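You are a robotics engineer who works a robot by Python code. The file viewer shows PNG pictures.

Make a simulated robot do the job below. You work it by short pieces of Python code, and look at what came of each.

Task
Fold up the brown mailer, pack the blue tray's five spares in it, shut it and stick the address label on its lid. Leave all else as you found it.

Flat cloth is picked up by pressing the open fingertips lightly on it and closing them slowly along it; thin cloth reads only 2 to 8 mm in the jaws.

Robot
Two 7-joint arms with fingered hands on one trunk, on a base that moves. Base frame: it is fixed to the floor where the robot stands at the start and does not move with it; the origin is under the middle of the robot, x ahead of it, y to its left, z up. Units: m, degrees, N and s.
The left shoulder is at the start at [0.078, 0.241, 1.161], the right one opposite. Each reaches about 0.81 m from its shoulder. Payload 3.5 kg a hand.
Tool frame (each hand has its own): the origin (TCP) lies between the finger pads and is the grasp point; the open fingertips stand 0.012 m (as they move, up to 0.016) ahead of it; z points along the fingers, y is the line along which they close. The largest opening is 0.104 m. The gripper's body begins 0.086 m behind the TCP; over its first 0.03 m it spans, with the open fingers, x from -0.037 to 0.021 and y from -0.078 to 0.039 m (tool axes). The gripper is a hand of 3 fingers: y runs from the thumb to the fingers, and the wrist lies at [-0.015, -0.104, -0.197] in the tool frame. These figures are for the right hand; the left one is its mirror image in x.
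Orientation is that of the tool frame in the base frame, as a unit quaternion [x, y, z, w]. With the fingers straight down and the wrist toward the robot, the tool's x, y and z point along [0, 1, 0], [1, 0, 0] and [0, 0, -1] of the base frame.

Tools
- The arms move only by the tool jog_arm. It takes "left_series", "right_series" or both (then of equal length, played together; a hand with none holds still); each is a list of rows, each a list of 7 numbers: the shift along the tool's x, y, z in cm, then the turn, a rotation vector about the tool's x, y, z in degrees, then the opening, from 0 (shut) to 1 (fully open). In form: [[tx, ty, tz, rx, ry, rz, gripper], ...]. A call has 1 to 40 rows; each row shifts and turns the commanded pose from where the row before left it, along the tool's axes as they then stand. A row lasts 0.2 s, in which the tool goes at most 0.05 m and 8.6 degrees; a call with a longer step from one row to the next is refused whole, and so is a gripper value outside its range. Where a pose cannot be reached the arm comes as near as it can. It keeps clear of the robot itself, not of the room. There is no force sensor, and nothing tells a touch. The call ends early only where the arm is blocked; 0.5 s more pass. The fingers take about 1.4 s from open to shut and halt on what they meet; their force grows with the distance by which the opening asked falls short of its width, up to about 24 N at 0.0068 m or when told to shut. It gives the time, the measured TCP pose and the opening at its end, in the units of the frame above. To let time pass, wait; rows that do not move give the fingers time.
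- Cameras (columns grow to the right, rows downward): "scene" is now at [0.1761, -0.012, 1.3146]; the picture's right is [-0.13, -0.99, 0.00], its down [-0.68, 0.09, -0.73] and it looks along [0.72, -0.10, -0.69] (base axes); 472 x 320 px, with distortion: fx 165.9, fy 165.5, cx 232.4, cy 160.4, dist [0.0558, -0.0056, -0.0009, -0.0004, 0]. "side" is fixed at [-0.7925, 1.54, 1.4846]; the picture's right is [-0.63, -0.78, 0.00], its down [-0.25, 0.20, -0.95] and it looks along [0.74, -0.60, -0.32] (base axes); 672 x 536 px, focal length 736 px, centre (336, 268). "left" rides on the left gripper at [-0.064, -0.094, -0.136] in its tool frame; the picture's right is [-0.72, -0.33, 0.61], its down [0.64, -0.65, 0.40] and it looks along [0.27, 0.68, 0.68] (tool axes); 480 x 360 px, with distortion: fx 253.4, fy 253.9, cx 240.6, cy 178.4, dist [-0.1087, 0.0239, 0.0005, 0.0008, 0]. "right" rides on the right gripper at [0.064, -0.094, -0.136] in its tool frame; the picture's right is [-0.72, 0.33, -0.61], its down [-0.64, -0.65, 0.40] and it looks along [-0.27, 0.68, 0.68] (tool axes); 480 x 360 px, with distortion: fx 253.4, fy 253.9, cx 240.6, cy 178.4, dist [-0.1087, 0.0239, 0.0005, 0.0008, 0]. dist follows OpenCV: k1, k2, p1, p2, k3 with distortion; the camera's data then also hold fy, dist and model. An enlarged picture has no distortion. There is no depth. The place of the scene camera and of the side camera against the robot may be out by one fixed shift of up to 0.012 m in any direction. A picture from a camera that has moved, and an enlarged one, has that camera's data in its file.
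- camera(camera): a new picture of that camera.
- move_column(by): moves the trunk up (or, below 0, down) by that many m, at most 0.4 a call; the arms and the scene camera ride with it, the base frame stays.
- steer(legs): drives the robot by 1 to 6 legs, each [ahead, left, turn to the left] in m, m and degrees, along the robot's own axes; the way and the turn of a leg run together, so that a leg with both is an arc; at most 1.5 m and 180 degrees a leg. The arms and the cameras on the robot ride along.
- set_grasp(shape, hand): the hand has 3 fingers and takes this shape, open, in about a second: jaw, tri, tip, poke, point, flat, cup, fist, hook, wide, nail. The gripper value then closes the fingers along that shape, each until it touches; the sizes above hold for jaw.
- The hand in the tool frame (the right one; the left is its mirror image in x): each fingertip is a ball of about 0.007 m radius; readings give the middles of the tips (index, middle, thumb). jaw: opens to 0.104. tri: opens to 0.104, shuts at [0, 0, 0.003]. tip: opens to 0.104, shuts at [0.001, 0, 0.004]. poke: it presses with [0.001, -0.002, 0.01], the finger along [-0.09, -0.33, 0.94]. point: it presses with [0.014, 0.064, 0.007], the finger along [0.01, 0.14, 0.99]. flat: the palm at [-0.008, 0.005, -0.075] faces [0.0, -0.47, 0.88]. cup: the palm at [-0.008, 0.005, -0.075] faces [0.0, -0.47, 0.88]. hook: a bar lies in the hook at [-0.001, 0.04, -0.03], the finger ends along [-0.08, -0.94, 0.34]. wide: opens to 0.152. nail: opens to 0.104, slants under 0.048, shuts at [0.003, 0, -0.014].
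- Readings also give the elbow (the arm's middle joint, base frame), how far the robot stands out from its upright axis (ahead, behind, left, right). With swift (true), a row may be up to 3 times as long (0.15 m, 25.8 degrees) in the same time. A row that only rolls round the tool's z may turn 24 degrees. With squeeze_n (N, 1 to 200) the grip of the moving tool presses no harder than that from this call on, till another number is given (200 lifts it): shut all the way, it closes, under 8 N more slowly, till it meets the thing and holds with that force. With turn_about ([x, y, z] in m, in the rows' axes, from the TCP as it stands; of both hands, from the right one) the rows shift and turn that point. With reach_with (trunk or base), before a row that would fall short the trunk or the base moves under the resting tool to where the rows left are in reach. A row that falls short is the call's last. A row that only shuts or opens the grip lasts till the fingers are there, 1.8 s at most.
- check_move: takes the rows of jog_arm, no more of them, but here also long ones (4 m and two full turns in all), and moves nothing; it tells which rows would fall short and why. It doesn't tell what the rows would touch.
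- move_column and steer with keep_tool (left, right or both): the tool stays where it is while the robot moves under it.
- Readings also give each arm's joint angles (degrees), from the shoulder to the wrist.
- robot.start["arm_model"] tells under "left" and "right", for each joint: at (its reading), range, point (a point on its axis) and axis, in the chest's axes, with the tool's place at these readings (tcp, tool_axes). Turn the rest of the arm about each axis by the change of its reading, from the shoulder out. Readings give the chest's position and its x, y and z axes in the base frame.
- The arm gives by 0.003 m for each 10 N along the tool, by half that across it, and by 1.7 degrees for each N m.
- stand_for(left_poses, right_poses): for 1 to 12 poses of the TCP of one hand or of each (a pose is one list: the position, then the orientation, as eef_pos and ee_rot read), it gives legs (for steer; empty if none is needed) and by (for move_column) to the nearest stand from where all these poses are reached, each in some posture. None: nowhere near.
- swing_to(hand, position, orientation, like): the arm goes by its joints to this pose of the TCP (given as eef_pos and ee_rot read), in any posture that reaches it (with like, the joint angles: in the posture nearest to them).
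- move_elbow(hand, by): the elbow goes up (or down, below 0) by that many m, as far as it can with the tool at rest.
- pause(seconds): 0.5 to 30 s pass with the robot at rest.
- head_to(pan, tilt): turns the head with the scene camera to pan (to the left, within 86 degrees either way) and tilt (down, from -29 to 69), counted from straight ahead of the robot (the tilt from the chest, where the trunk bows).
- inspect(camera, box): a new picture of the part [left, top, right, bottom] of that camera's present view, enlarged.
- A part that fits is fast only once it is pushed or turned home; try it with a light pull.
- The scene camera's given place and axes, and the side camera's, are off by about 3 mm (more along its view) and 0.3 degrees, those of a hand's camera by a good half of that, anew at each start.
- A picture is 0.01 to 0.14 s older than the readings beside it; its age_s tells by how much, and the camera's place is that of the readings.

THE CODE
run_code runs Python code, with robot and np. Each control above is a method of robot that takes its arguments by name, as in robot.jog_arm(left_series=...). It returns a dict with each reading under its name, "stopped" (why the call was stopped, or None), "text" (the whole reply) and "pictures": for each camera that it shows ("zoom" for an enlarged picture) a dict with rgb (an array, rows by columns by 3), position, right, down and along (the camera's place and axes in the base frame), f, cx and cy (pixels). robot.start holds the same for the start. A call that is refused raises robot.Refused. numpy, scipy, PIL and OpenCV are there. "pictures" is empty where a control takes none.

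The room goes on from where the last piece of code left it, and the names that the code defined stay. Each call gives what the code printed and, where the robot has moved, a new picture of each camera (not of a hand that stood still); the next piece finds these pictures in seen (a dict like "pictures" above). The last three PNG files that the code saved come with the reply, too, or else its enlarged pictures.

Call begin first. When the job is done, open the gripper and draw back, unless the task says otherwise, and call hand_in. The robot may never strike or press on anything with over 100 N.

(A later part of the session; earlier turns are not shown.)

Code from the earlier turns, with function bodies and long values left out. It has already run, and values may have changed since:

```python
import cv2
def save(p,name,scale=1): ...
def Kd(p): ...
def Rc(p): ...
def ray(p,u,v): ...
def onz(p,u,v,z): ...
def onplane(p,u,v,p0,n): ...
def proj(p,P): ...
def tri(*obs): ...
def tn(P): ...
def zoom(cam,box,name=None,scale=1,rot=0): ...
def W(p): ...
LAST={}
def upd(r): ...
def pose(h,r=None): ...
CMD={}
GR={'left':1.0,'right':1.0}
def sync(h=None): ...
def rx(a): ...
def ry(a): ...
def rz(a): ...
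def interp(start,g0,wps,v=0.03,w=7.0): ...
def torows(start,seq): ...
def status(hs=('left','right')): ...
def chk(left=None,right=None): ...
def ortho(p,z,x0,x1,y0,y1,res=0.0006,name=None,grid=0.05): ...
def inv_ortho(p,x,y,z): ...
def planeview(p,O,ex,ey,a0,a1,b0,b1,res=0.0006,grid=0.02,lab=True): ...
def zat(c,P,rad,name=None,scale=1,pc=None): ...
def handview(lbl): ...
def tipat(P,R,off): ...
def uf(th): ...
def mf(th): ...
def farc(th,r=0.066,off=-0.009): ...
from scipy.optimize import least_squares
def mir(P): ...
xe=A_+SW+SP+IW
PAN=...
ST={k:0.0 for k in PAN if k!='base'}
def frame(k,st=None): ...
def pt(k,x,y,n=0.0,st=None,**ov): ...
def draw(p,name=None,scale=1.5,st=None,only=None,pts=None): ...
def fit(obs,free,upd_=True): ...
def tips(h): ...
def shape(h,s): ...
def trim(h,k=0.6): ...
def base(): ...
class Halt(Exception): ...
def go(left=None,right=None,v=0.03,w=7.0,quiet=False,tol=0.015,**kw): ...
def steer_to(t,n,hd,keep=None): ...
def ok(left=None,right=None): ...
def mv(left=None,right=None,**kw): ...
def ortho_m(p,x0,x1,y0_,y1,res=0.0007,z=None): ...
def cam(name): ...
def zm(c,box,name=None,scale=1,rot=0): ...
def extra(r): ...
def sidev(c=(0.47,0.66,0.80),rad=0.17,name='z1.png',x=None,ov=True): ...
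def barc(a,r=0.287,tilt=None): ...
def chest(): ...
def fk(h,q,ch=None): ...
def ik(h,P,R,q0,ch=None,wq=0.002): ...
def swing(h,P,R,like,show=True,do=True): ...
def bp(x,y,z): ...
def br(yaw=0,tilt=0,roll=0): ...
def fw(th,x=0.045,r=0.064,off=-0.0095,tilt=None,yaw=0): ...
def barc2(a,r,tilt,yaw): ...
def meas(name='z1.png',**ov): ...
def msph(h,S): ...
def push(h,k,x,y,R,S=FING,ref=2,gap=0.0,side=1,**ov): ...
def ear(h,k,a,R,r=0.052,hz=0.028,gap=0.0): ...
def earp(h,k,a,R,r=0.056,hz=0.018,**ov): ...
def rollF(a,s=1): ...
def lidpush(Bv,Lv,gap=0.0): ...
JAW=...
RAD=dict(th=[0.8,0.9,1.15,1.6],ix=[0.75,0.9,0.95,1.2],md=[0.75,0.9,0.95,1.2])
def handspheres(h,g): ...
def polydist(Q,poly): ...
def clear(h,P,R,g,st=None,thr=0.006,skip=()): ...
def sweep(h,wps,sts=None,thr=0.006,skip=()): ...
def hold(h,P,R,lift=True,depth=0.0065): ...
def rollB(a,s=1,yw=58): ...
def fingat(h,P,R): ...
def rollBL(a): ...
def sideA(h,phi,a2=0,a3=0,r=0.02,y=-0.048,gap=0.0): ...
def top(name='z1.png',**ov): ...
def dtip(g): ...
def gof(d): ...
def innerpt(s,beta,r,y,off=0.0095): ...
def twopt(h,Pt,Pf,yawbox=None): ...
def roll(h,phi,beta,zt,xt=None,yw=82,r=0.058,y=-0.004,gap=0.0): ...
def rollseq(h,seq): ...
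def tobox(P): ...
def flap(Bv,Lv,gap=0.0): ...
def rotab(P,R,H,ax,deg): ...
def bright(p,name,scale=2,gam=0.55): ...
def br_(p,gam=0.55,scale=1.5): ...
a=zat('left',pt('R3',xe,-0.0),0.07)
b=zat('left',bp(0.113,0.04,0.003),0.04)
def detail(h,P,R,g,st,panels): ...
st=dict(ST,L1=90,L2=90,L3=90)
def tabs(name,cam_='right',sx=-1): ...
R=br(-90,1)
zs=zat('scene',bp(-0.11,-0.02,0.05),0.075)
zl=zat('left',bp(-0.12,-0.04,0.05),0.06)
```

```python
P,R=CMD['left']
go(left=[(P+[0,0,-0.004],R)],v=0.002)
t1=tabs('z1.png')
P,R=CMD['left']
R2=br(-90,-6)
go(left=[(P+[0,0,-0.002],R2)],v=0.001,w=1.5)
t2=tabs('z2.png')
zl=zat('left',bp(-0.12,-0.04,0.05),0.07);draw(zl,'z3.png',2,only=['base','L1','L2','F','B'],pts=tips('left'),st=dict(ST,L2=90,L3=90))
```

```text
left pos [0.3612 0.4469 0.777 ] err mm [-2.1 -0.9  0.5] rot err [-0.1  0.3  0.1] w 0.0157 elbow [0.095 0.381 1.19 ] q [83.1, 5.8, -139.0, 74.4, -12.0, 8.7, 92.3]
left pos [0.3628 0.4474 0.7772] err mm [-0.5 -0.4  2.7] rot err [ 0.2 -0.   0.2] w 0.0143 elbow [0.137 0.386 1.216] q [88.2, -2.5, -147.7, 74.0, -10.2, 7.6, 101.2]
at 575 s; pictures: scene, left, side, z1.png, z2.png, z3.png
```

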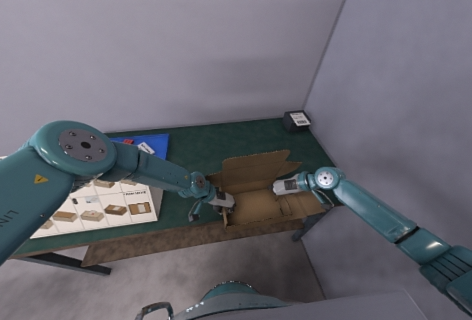

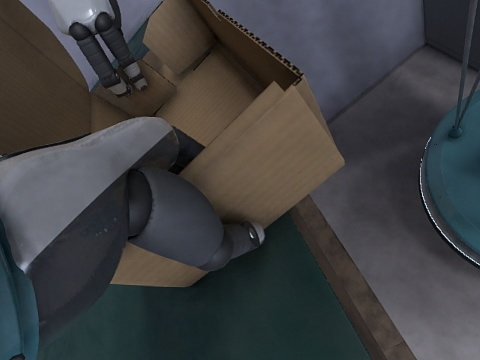

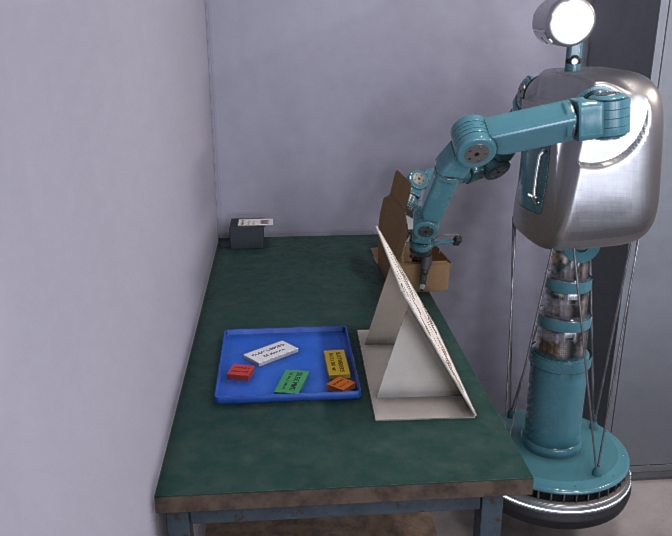

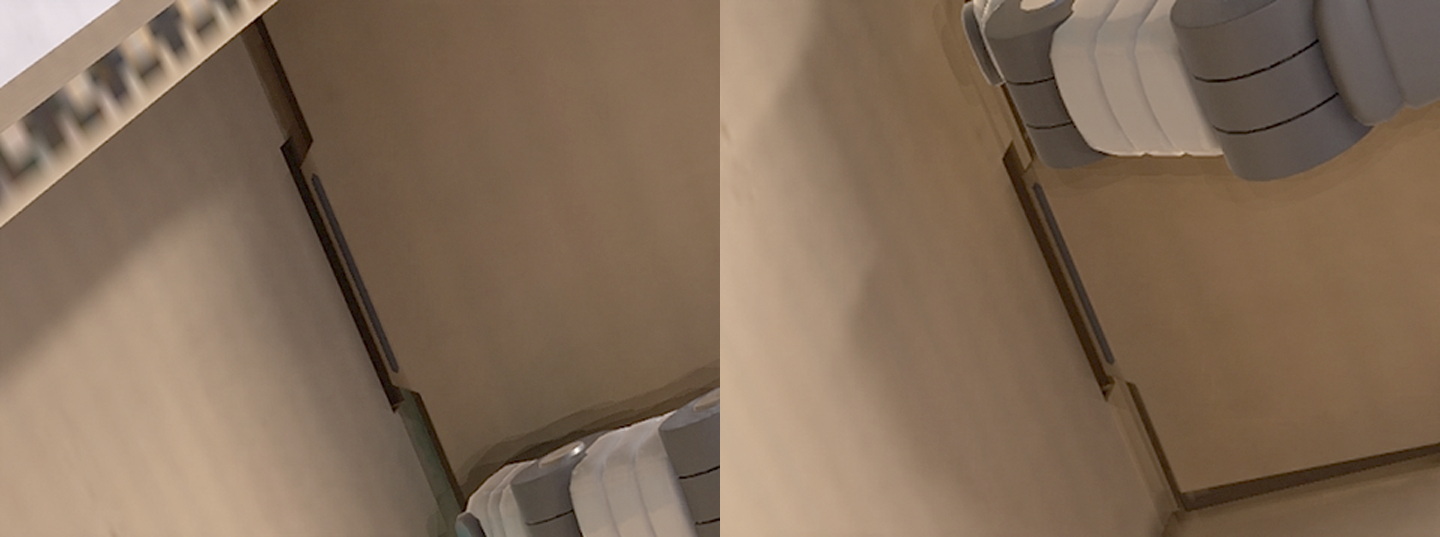

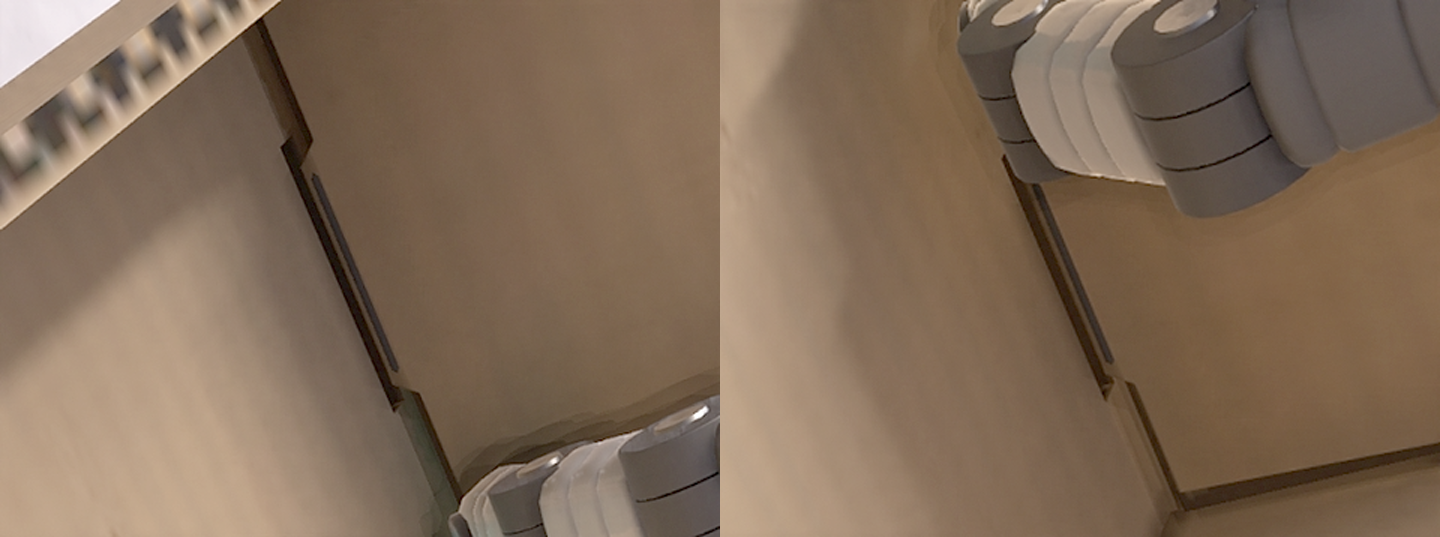

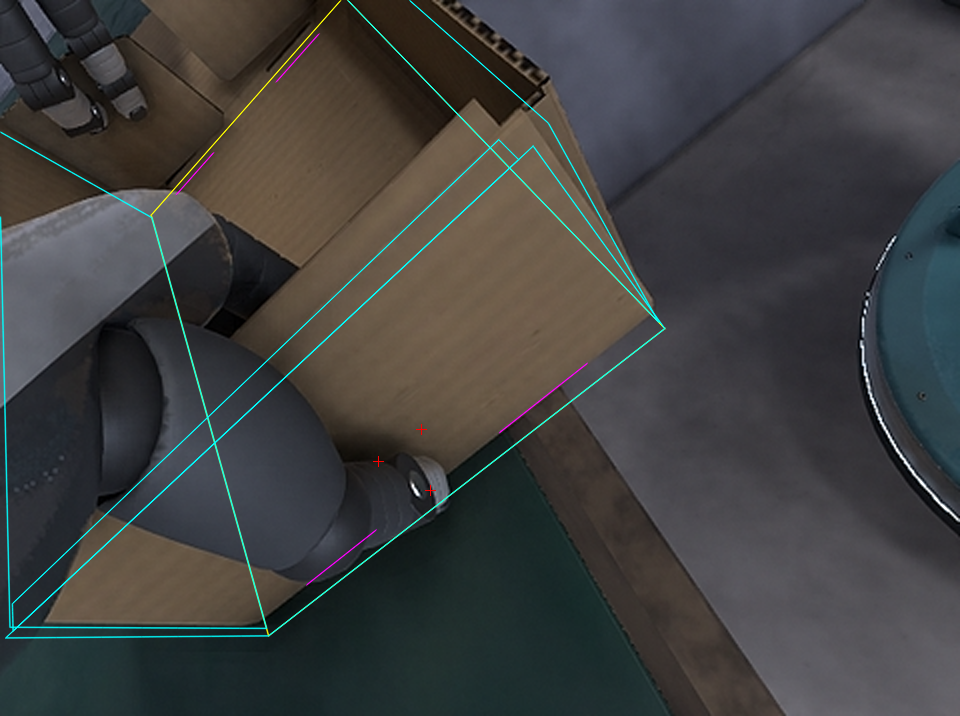

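```python
ST.update(x=0.4865,L2=90,L3=90)
a=zat('scene',bp(-0.116,-0.07,0.07),0.035);b=zat('left',bp(-0.116,-0.07,0.075),0.025)
save(np.hstack([cv2.resize(br_(a,0.7),(800,540)),br_(b,0.7)]),'z1.png')
zs=zat('scene',bp(0,0,0.04),0.13);draw(zs,'z2.png',2.2,only=['base','L1','L2','F','B','FR'])
zl=zat('left',bp(-0.10,-0.03,0.05),0.08);draw(zl,'z3.png',2,only=['base','L1','L2','F','B'])
```

```text
Traceback (most recent call last):
  File "code115", line 4, in <module>
    save(np.hstack([cv2.resize(br_(a,0.7),(800,540)),br_(b,0.7)]),'z1.png')
         ~~~~~~~~~^^^^^^^^^^^^^^^^^^^^^^^^^^^^^^^^^^^^^^^^^^^^^^^
ValueError: all the input array dimensions except for the concatenation axis must match exactly, but along dimension 0, the array at index 0 has size 540 and the array at index 1 has size 537
at 575 s; pictures: 687_zoom.png, 689_zoom.png
```

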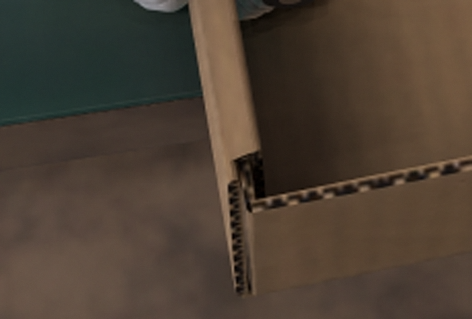

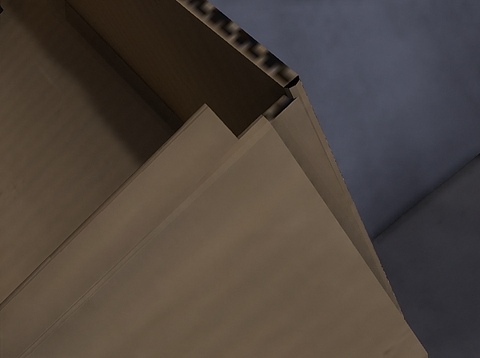

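```python
def hs(*ims,h=540):
    return np.hstack([cv2.resize(i,(int(round(i.shape[1]*h/i.shape[0])),h),interpolation=cv2.INTER_CUBIC) for i in ims])
bb=b
def res(v):
    st=dict(ST,x=v[0],y=v[1],F=v[2],L2=v[3],L1=v[4]);out=[]
    for (u,vv),P in [((265,118),pt('L1',-0.2015,-0.076,-0.0015,st=st)),((238,138),pt('L2',-0.2015,-0.073,-0.0015,st=st)),((205,105),pt('L2',-0.208,-0.073,-0.0015,st=st)),((300,79),pt('F',-0.117,-0.157,-0.0015,st=st)),((428,358),pt('L1',-0.1195-0.003,-0.076,-0.0015,st=st))]:
        out+=list(proj(bb,P)[0]-[u,vv])
    return out
s=least_squares(res,[ST['x'],ST['y'],85,80,90],x_scale=[.001,.001,1,1,1]);print(np.round(s.x,4),np.round(s.fun,1))
zs=zat('scene',bp(0,0,0.04),0.13);draw(zs,'z2.png',2.2,only=['base','L1','L2','F','B','FR'])
draw(bb,'z1.png',2,only=['L1','L2','F','FL'],st=dict(ST,x=s.x[0],y=s.x[1],F=s.x[2],L2=s.x[3],L1=s.x[4]))
```

```text
[ 0.4868  0.4549 85.6279 64.8486 90.6673] [-2.   8.1 -0.1 -4.4  2.4 -4.2  0.1  0.1 -0.6  0.5]
at 575 s; pictures: z2.png, z1.png
```

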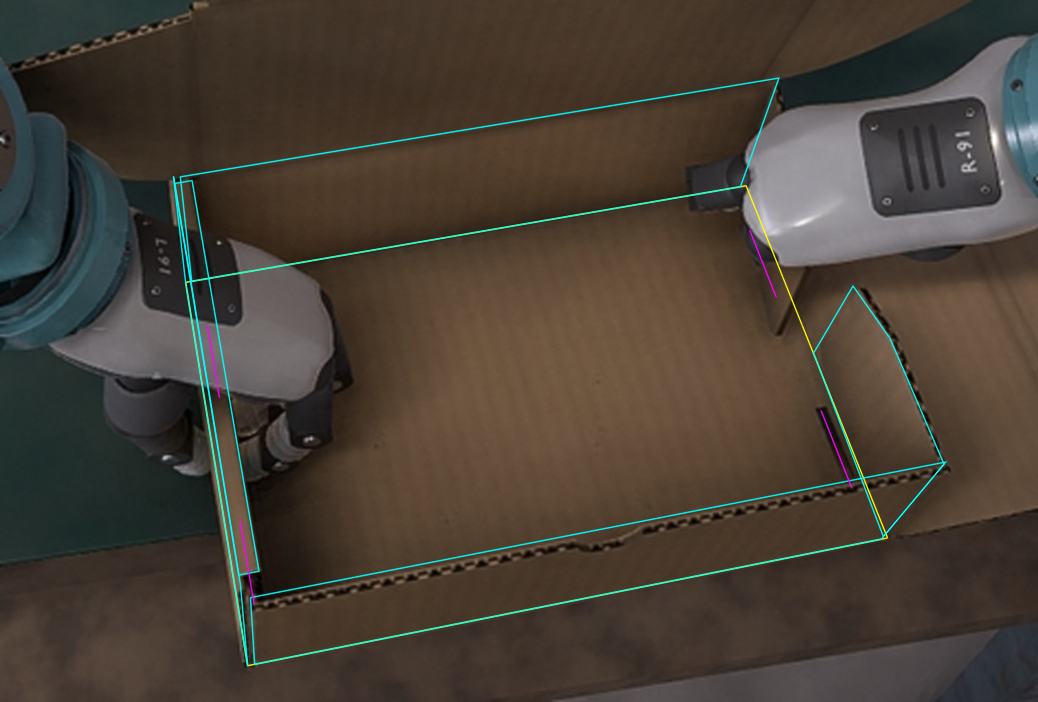

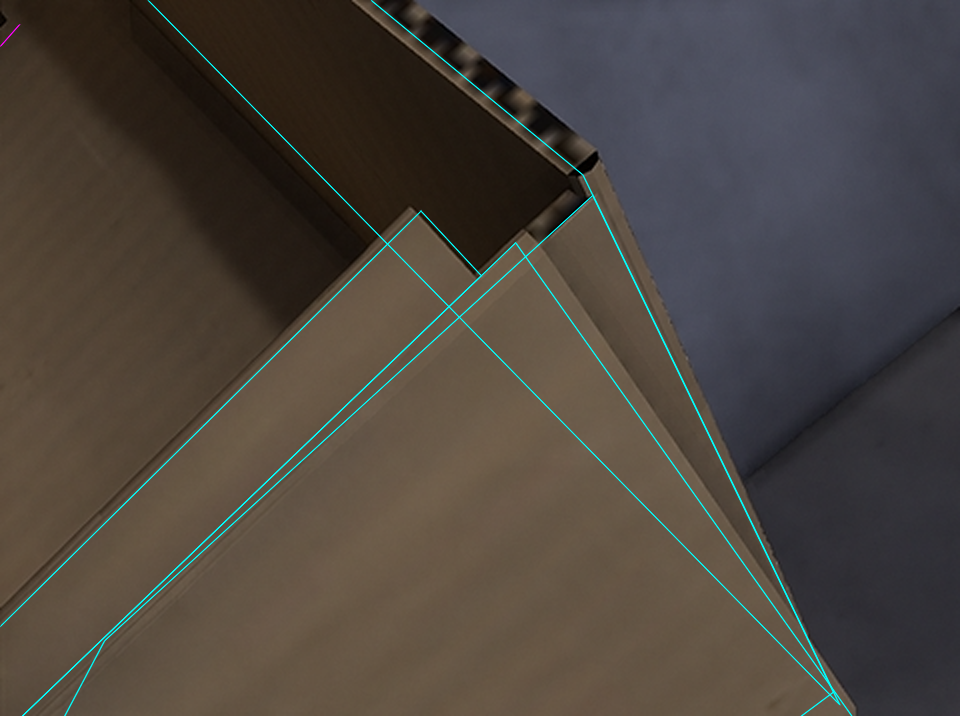

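```python
ST.update(x=0.4866,y=0.4555,F=85,L2=65,L3=115,L1=90)
def hh(Pr,Rr,gr,Pl=None,Rl=None,gl=None):
    if Pl is None: Pl,Rl=pose('left');gl=min(1,LAST['left_width']/0.104)
    n1,C1,r1=handspheres('right',gr);n2,C2,r2=handspheres('left',gl)
    X1=Pr+C1@Rr.T;X2=Pl+C2@Rl.T;D=np.linalg.norm(X1[:,None]-X2[None],axis=2)-r1[:,None]-r2[None]
    i,j=np.unravel_index(D.argmin(),D.shape);return round(float(D[i,j])*1000,1),n1[i],n2[j]
def ixoff(h,g): return np.array([0.006 if h=='right' else -0.006,dtip(g)/2,0.003])
Psp=bp(-0.1142,-0.052,0.0865+0.0075);g=0.45
for yw,tl,rl in [(90,15,-20),(75,15,-20),(60,15,-15),(45,10,-10),(30,10,0),(60,25,-15)]:
    R=br(yw,tl,rl);P=Psp-R@ixoff('right',g)
    q,e=ik('right',P,R,LAST['right_joint angles'])
    print(yw,tl,rl,'z',np.round(R[:,2],2),hh(P,R,g),{k:(float(v[0]),v[1]) for k,v in clear('right',P,R,g,thr=0.01).items()},np.round(q),round(e,3),np.round(fk('right',q)[2][3],2))
```

```text
90 15 -20 z [-0.26  0.33 -0.91] (3.3, 'md1', 'palm') {'FL': (3.4, 'ix0'), 'L1': (2.9, 'ix0'), 'L2': (-2.1, 'ix0'), 'L3': (-2.1, 'ix0')} [  8.  29. -33. 110.  63. -53. -70.] 0.001 [0.72 0.13 1.  ]
75 15 -20 z [-0.17  0.39 -0.91] (2.3, 'md1', 'palm') {'F': (8.0, 'th0'), 'FL': (3.4, 'ix0'), 'L1': (2.9, 'ix0'), 'L2': (-2.1, 'ix0'), 'L3': (-2.1, 'ix0')} [ -4.  19. -24. 118.  43. -53. -59.] 0.002 [0.68 0.07 0.98]
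60 15 -15 z [-0.1   0.34 -0.93] (0.8, 'md1', 'palm') {'F': (-3.8, 'th0'), 'FL': (3.3, 'ix0'), 'L1': (2.8, 'ix0'), 'L2': (-2.2, 'ix0'), 'L3': (-2.2, 'ix0')} [-12.   7. -19. 121.  29. -56. -51.] 0.002 [0.62 0.03 0.98]
45 10 -10 z [-0.01  0.24 -0.97] (-1.1, 'md1', 'palm') {'F': (-3.1, 'th0'), 'FL': (3.4, 'ix0'), 'L1': (2.7, 'ix0'), 'L2': (-2.0, 'ix0'), 'L3': (-2.0, 'ix0')} [-16.  -6. -17. 124.  10. -62. -42.] 0.003 [0.55 0.01 0.98]
30 10 0 z [-0.09  0.15 -0.98] (-1.9, 'md1', 'palm') {'F': (6.3, 'th0'), 'FL': (3.3, 'ix0'), 'L1': (2.5, 'ix0'), 'L2': (-2.1, 'ix0'), 'L3': (-2.1, 'ix0')} [-20. -15. -13. 124.   6. -62. -35.] 0.003 [ 0.5  -0.01  1.  ]
60 25 -15 z [-0.24  0.42 -0.88] (2.2, 'md1', 'palm') {'F': (-10.0, 'th0'), 'FL': (3.0, 'ix0'), 'L1': (2.4, 'ix0'), 'L2': (-2.5, 'ix0'), 'L3': (-2.5, 'ix0')} [-15.  11. -17. 117.  45. -42. -62.] 0.002 [0.64 0.01 0.98]
at 575 s; pictures: none, as the robot has not moved
```

```python
P,R=CMD['left'];go(left=[(P+[0,0,0.001],br(-90,2))],v=0.002,w=2)
P,R=CMD['right'];go(right=[(P+[0,0,0.002],R),(None,None,0.35)],v=0.003)
P,R=CMD['right']
g=0.4;Psp=bp(-0.1142,-0.056,0.0865+0.0095);Rs=br(88,25,-24);Ps=Psp-Rs@ixoff('right',g)
print(hh(Ps,Rs,g),clear('right',Ps,Rs,g,thr=0.012))
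wps=[(P-R[:,2]*0.06,R,0.35),(bp(0.06,-0.04,0.14),Rs,g),(Ps+[0.03,0,0.022],Rs,g),(Ps+[0,0,0.008],Rs,g,0.01)]
sweep('right',wps,thr=0.012)
print([hh(p,R_,g_) for p,R_,g_ in interp(CMD['right'],GR['right'],wps)][-5:])
mv(right=wps)
zs=zat('scene',bp(-0.11,-0.04,0.08),0.05);draw(zs,'z1.png',2,only=['L1','L2','F'],pts=[pose('right')[0]+pose('right')[1]@ixoff('right',g)])
zl=zat('left',bp(-0.116,-0.056,0.09),0.035);draw(zl,'z2.png',2,only=['L1','L2','F'],pts=[pose('right')[0]+pose('right')[1]@ixoff('right',g)])
```

```text
left pos [0.3624 0.4475 0.7767] err mm [-0.9 -0.3  1.2] rot err [0.1 0.5 0.4] w 0.0143 elbow [0.089 0.381 1.185] q [82.3, 6.8, -137.7, 74.5, -14.0, 8.6, 92.9]
right pos [0.5886 0.4942 0.8139] err mm [-0.2  2.2  0.2] rot err [-0.1  0.1  0.1] w 0.0352 elbow [0.775 0.155 1.043] q [14.1, 41.1, -25.9, 93.4, 73.9, -51.2, -88.1]
(8.6, 'md0', 'palm') {'F': (np.float64(11.4), 'th1'), 'FL': (np.float64(5.0), 'ix0'), 'L1': (np.float64(4.2), 'ix0'), 'L2': (np.float64(-0.5), 'ix0'), 'L3': (np.float64(-0.5), 'ix0')}
sweep right {'BR': (0.0, 'th0', 1), 'L1': (11.4, 'ix0', 29), 'L2': (7.4, 'ix0', 29), 'L3': (7.4, 'ix0', 29)}
[(20.6, 'md0', 'palm'), (15.4, 'md0', 'palm'), (11.5, 'md0', 'palm'), (9.2, 'md0', 'palm'), (8.2, 'md0', 'palm')]
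right pos [0.4034 0.3998 0.8571] err mm [1.5 1.2 0.3] rot err [-0.3  0.  -0.1] w 0.0404 elbow [0.732 0.098 1.002] q [2.0, 30.9, -30.5, 110.2, 75.5, -41.3, -81.7]
at 582 s; pictures: scene, right, left, side, z1.png, z2.png
```

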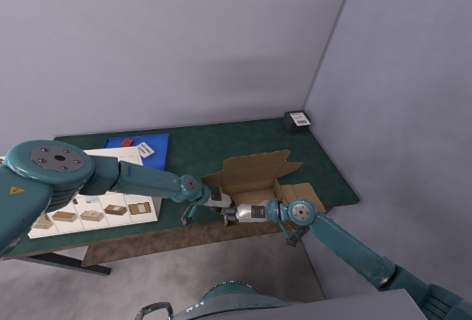

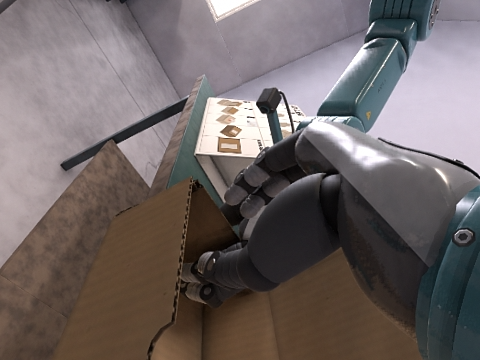

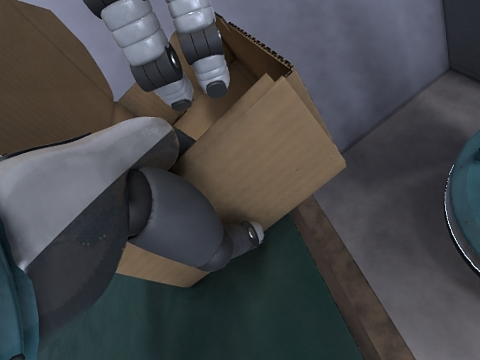

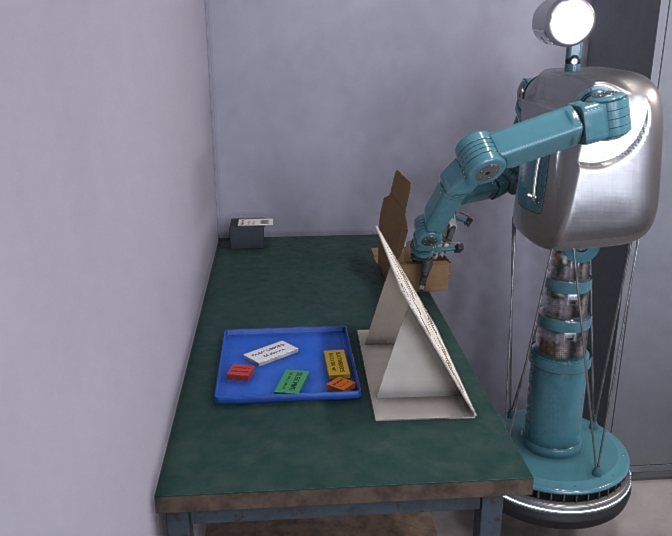

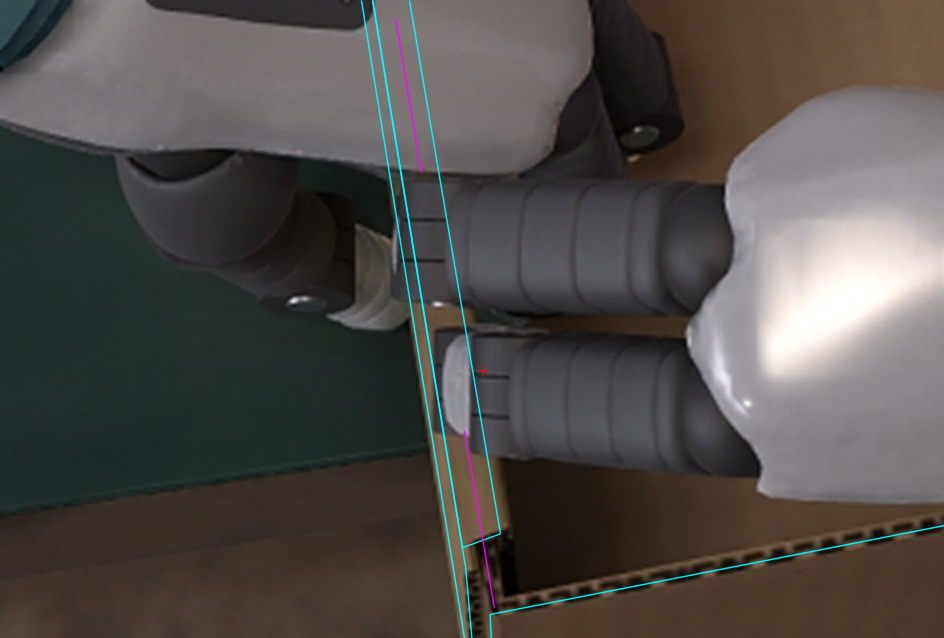

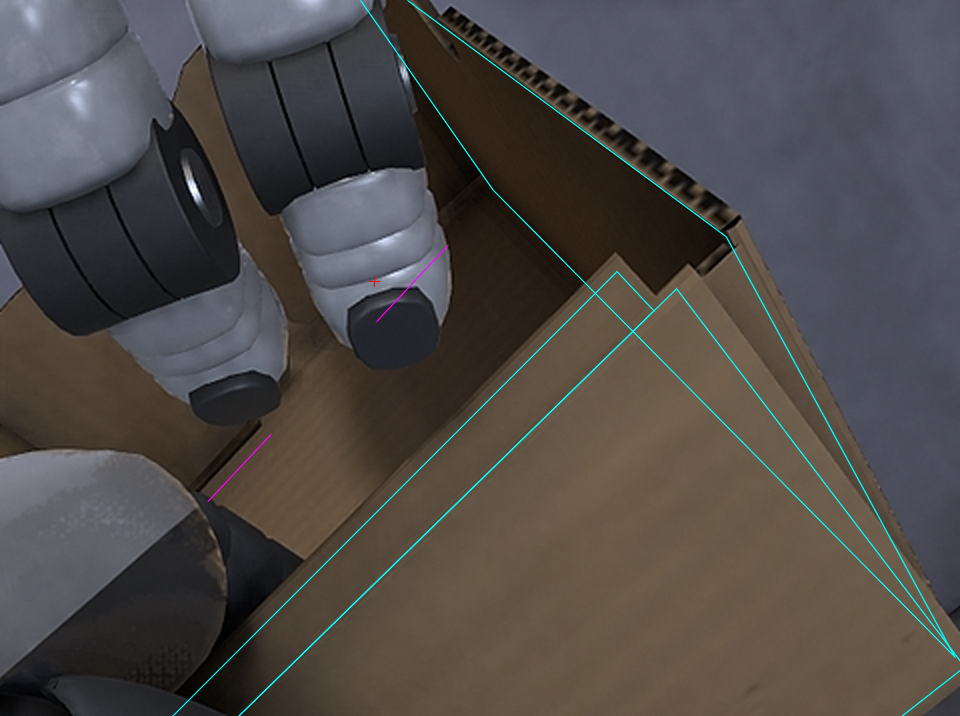

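```python
P,R=CMD['left'];go(left=[(P,R,0.0)],squeeze_n=8)
def corner(name=None,sx=-1,c='left'):
    b=zat(c,bp(sx*0.116,-0.06,0.08),0.03)
    if name: save(br_(b,0.7),name)
    return b
c0=corner()
P,R=CMD['right'];go(right=[(P+[-0.0025,0,-0.006],R)],v=0.003)
cs=[c0]
for dz in (0.004,0.004):
    P,R=CMD['right'];go(right=[(P+[0,0,-dz],R)],v=0.002);cs.append(corner())
save(hs(*[br_(c,0.7) for c in cs],h=400),'z1.png')
print(LAST['left_width'])
```

```text
left pos [0.3642 0.4477 0.7772] err mm [ 0.9 -0.1  1.7] rot err [-0.   0.   0.4] w 0.0156 elbow [0.088 0.375 1.187] q [81.8, 7.3, -137.0, 74.5, -14.2, 8.8, 92.4]
right pos [0.3995 0.3999 0.8507] err mm [ 0.   1.2 -0.1] rot err [-0.1 -0.1 -0.3] w 0.0404 elbow [0.728 0.101 1.001] q [2.2, 30.3, -31.0, 108.7, 75.9, -40.9, -83.0]
right pos [0.4001 0.3993 0.8473] err mm [0.7 0.7 0.5] rot err [-0.1  0.2 -0.2] w 0.0407 elbow [0.725 0.103 0.998] q [2.1, 30.0, -31.1, 108.0, 76.5, -40.6, -84.1]
right pos [0.3991 0.3976 0.8436] err mm [-0.4 -1.   0.8] rot err [ 0.1  0.2 -0.2] w 0.0425 elbow [0.724 0.099 1.003] q [2.0, 29.9, -31.2, 107.5, 77.0, -40.3, -85.0]
0.0137
at 585 s; pictures: scene, right, side, z1.png
```

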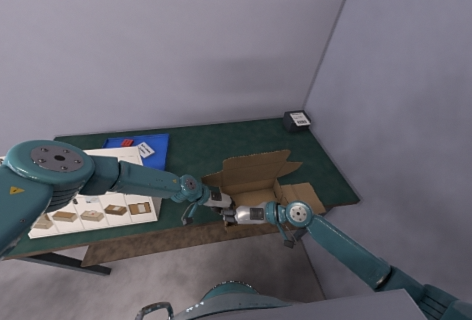

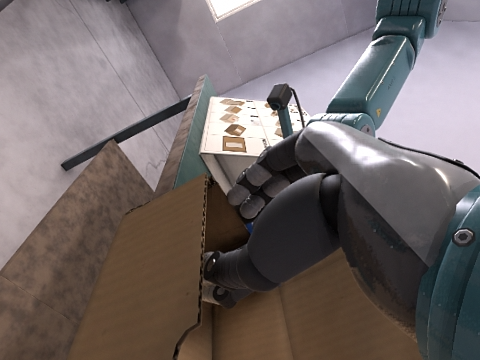

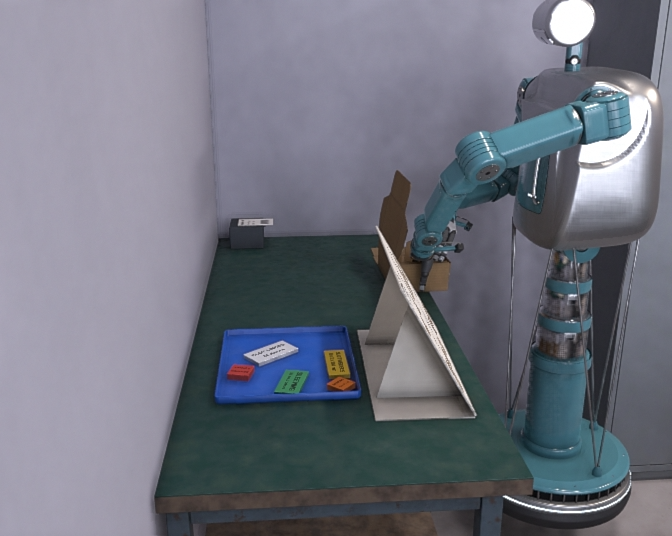

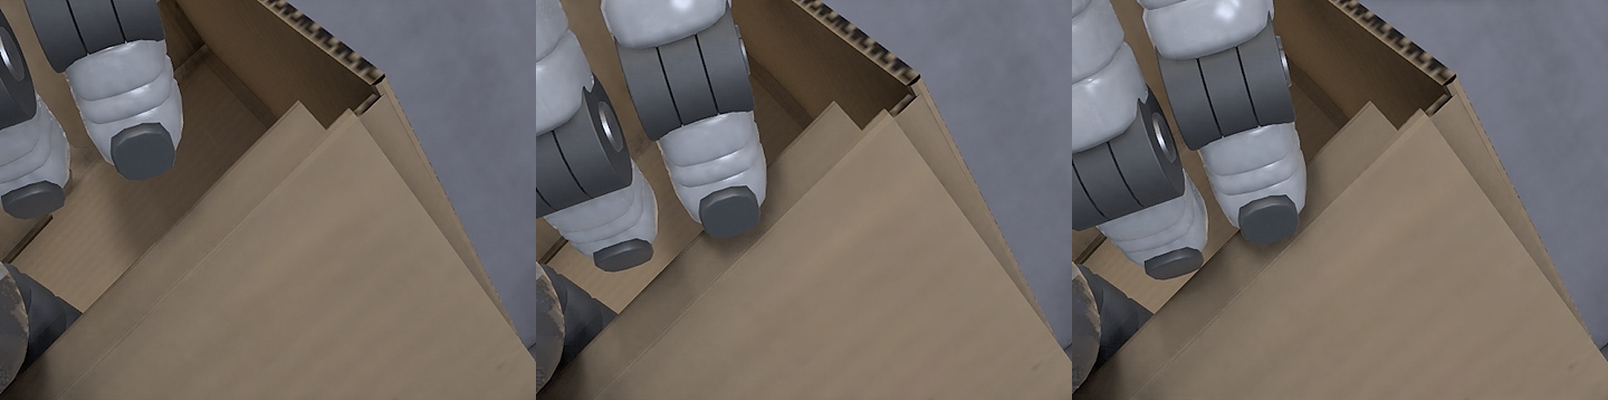

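```python
cs=[]
for dz in (0.003,0.003,0.003):
    P,R=CMD['right'];go(right=[(P+[0,0,-dz],R)],v=0.0015);cs.append(corner())
    if pose('right')[0][2]-CMD['right'][0][2]>0.006: break
save(hs(*[br_(c,0.7) for c in cs],h=400),'z1.png')
print(LAST['left_width']);status(['left'])
```

```text
right pos [0.3987 0.3979 0.8437] err mm [-0.7 -0.8  3.9] rot err [-0.   0.4  0. ] w 0.0414 elbow [0.726 0.101 1.001] q [2.1, 29.7, -31.3, 107.0, 77.8, -40.2, -85.7]
right pos [0.3978 0.3979 0.8406] err mm [-1.7 -0.7  3.8] rot err [0.  0.8 0. ] w 0.0427 elbow [0.723 0.102 1.001] q [2.0, 29.6, -31.3, 106.5, 78.6, -40.1, -86.8]
right pos [0.3971 0.3964 0.8393] err mm [-2.3 -2.2  5.5] rot err [0.1 0.9 0. ] w 0.0421 elbow [0.721 0.099 1.002] q [1.9, 29.5, -31.3, 106.0, 79.4, -39.9, -87.7]
0.0135
left pos [0.3621 0.4473 0.7778] err mm [-1.2 -0.5  2.3] rot err [0.1 0.  0.3] w 0.0135 elbow [0.088 0.376 1.183] q [81.8, 7.4, -136.9, 74.5, -14.2, 8.7, 92.3]
at 587 s; pictures: scene, right, side, z1.png
```

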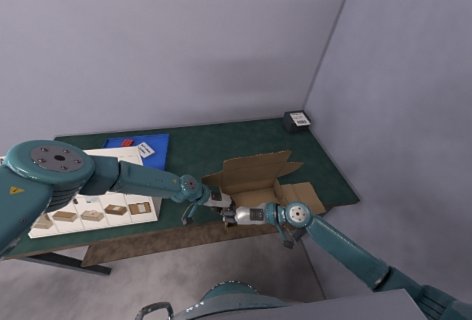

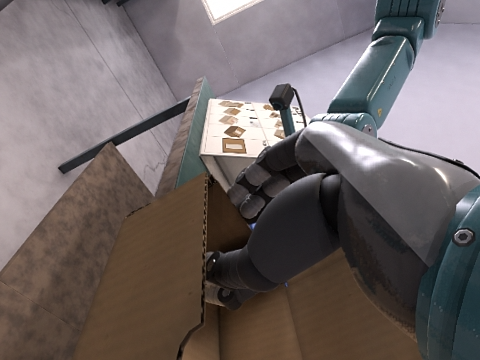

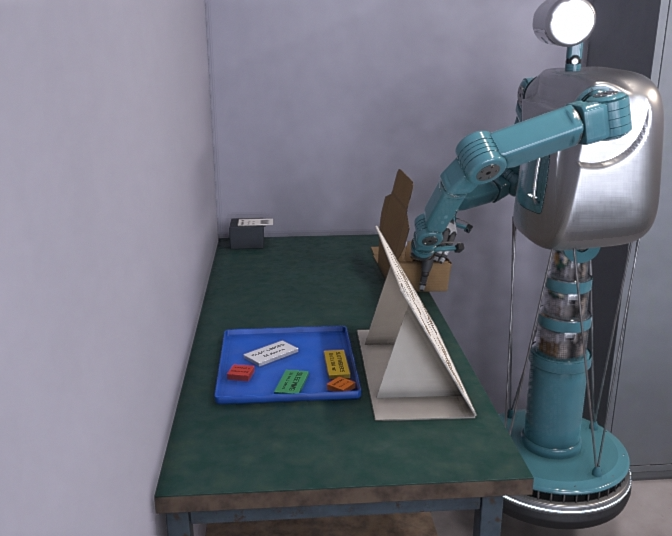

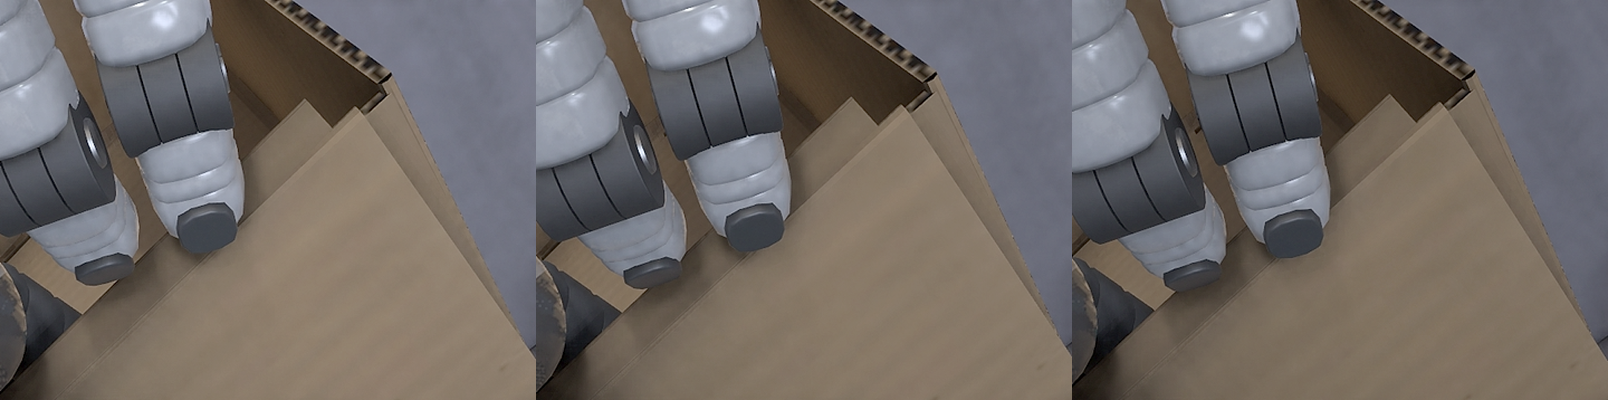

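```python
P,R=CMD['right'];go(right=[(P+[0.002,0,0.028],R)],v=0.004)
P,R=CMD['left'];go(left=[(P,R,0.0)],squeeze_n=12)
c0=corner()
zs=zat('scene',bp(0,0,0.04),0.13);draw(zs,'z2.png',2.2,only=['base','L1','L2','F','B','FR'])
draw(c0,'z1.png',2,only=['L1','L2','F'])
```

```text
right pos [0.4006 0.3994 0.8627] err mm [-0.8  0.8  0.9] rot err [-0.2 -0.  -0.1] w 0.0405 elbow [0.732 0.101 1.004] q [2.4, 31.1, -30.8, 111.0, 74.6, -41.4, -80.1]
left pos [0.3624 0.4468 0.7769] err mm [-0.9 -1.   1.4] rot err [ 0.1 -0.   0.2] w 0.0127 elbow [0.087 0.376 1.18 ] q [81.8, 7.3, -136.9, 74.5, -14.2, 8.7, 92.3]
at 590 s; pictures: scene, right, side, z2.png, z1.png
```

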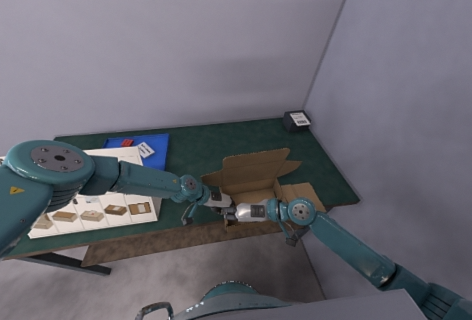

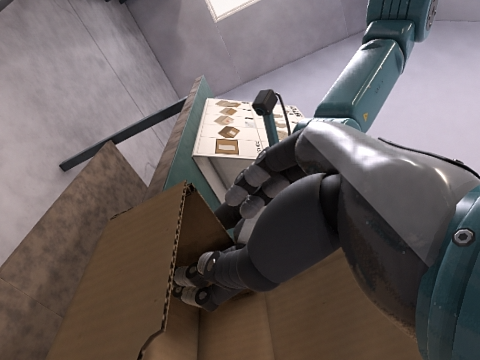

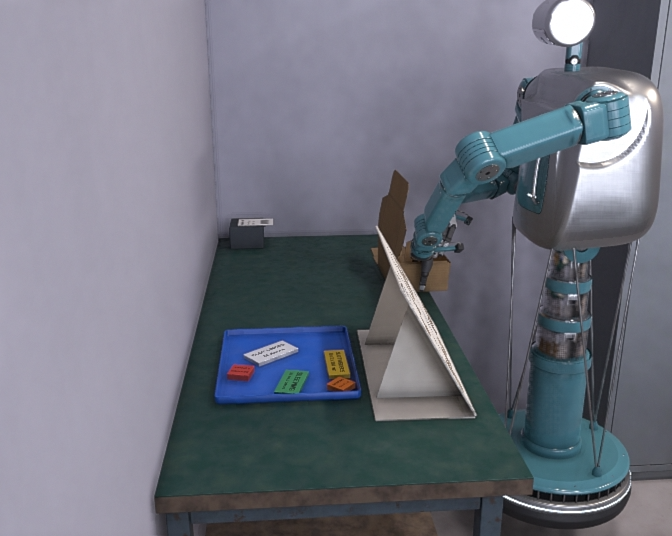

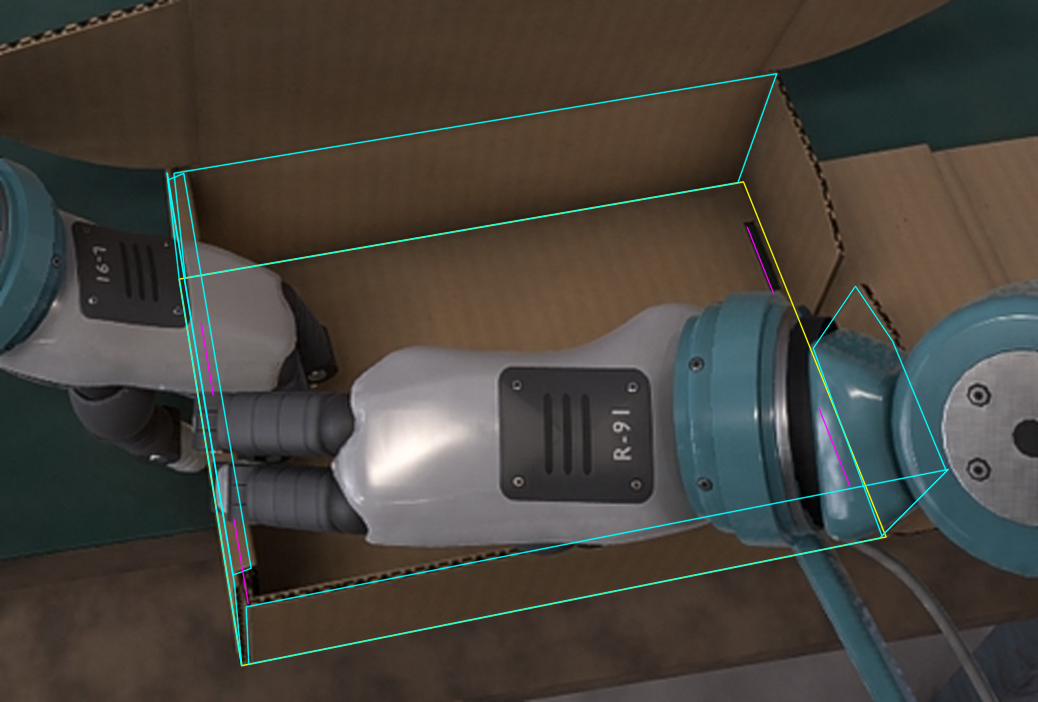

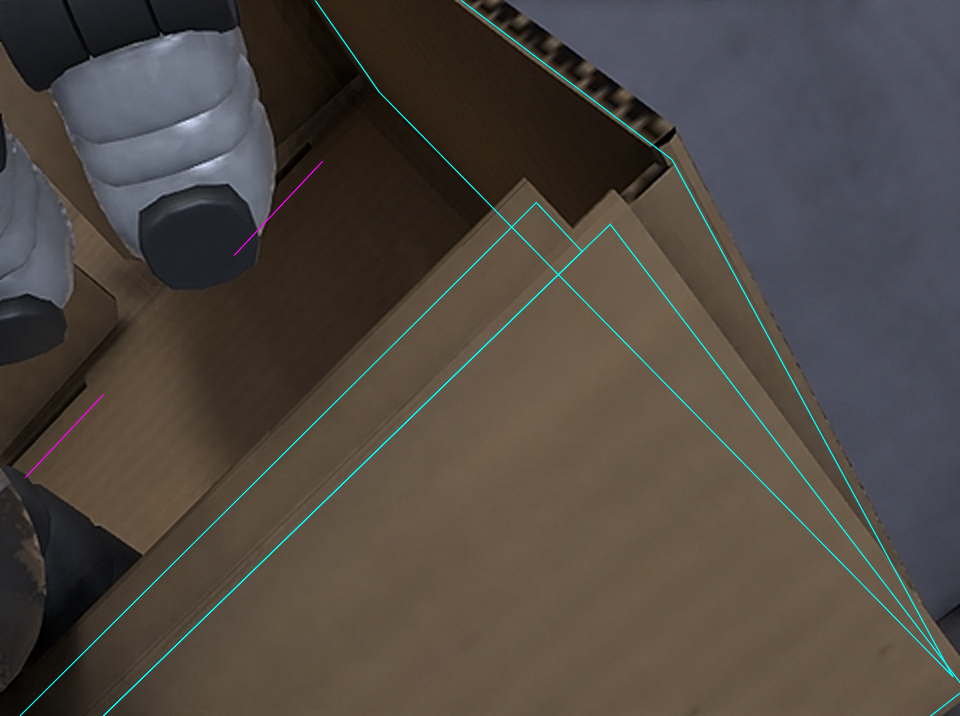

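```python
ST.update(x=0.4872,y=0.456,F=86)
def mdoff(h,g): return np.array([-0.011 if h=='right' else 0.011,dtip(g)/2,0.0035])
g=0.4;Rs=CMD['right'][1]
def mdat(x,y,z): return bp(x,y,z)-Rs@mdoff('right',g)
wps=[(mdat(-0.10,-0.06,0.125),Rs),(mdat(-0.10,-0.102,0.12),Rs),(mdat(-0.10,-0.102,0.07),Rs,g,0.015)]
sweep('right',wps,thr=0.008)
print(clear('right',mdat(-0.10,-0.0845,0.07),Rs,g,st=dict(ST,F=90)))
mv(right=wps)
cs=[corner()]
for y in (-0.089,-0.085,-0.082):
    go(right=[(mdat(-0.10,y,0.07),Rs)],v=0.002);cs.append(corner())
save(hs(*[br_(c,0.7) for c in cs],h=330),'z1.png');print(LAST['left_width'])
```

```text
sweep right {'F': (6.7, 'th0', 3)}
{'F': (np.float64(-0.5), 'md0'), 'FL': (np.float64(5.3), 'md1'), 'L2': (np.float64(5.9), 'md1'), 'L3': (np.float64(5.7), 'md1')}
right pos [0.4164 0.3377 0.8175] err mm [-0.  -0.4  0.6] rot err [ 0.   0.1 -0.1] w 0.0405 elbow [0.746 0.052 1.011] q [-8.9, 34.4, -30.9, 110.6, 82.2, -34.3, -94.9]
right pos [0.4132 0.3526 0.8175] err mm [-2.6  1.5  0.6] rot err [-0.   0.  -0.1] w 0.0406 elbow [0.74  0.064 1.009] q [-6.4, 33.4, -31.2, 108.9, 81.9, -35.4, -93.8]
right pos [0.4144 0.3549 0.8167] err mm [-1.2 -0.2 -0.2] rot err [-0.   0.  -0.1] w 0.0415 elbow [0.741 0.064 1.01 ] q [-5.8, 33.3, -31.2, 108.4, 82.2, -35.7, -94.0]
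right pos [0.415  0.3556 0.8167] err mm [-0.5 -2.5 -0.2] rot err [-0.1  0.   0.2] w 0.0415 elbow [0.74  0.067 1.009] q [-5.4, 33.2, -31.2, 108.1, 82.5, -36.0, -94.1]
0.0122
at 595 s; pictures: scene, right, side, z1.png
```

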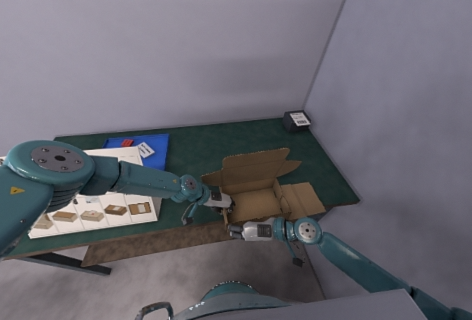

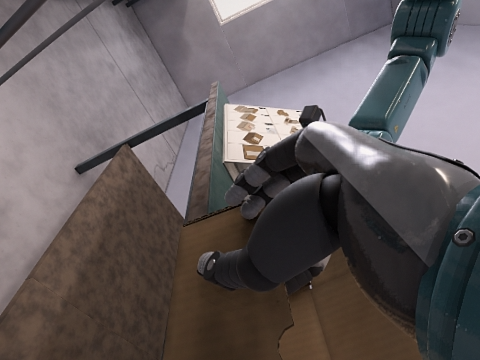

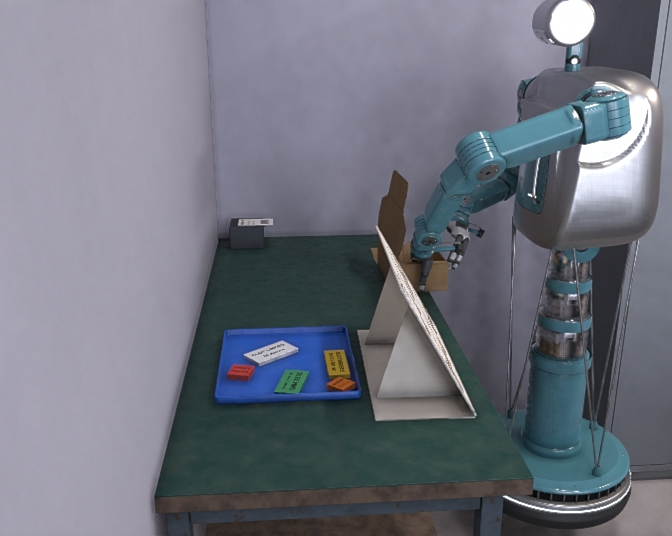

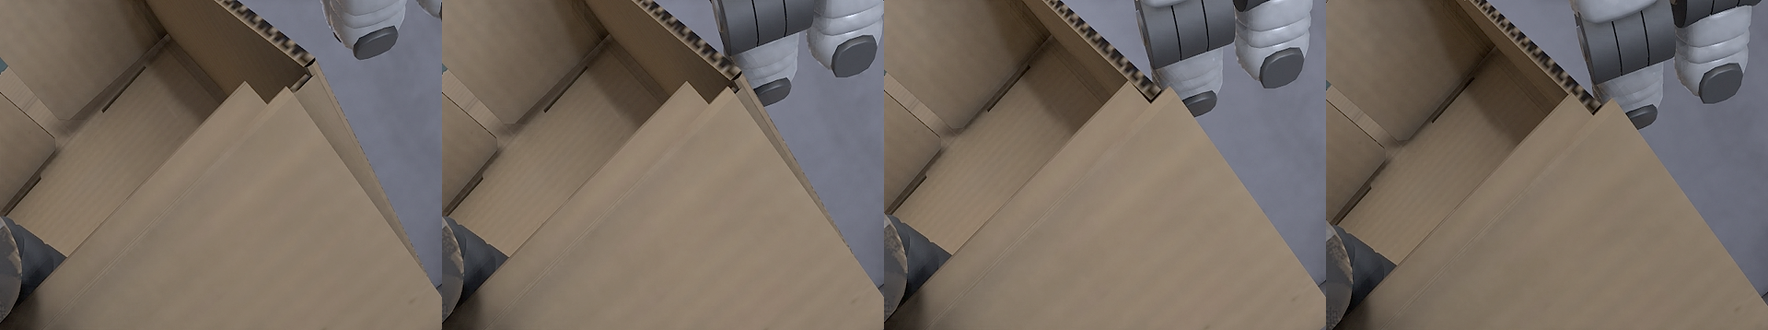

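```python
c0=corner('z1.png')
wps=[(mdat(-0.10,-0.105,0.07),Rs,g,0.01),(mdat(-0.08,-0.105,0.16),Rs),(bp(0.085,0.02,0.12),br(85,-5,-15))]
sweep('right',wps,thr=0.008)
mv(right=wps)
t1=tabs('z2.png');c1=corner('z3.png');print(LAST['left_width'])
```

```text
sweep right {'F': (-0.1, 'md0', 0), 'FL': (5.1, 'md1', 0), 'T': (7.8, 'cuff', 32)}
right pos [0.5727 0.4799 0.8769] err mm [ 1.6 -0.2 -2.6] rot err [-0.1  0.   0.1] w 0.0415 elbow [0.784 0.194 1.066] q [25.0, 43.3, -30.7, 102.9, 68.2, -68.9, -64.8]
0.0121
at 598 s; pictures: scene, right, side, z1.png, z2.png, z3.png
```

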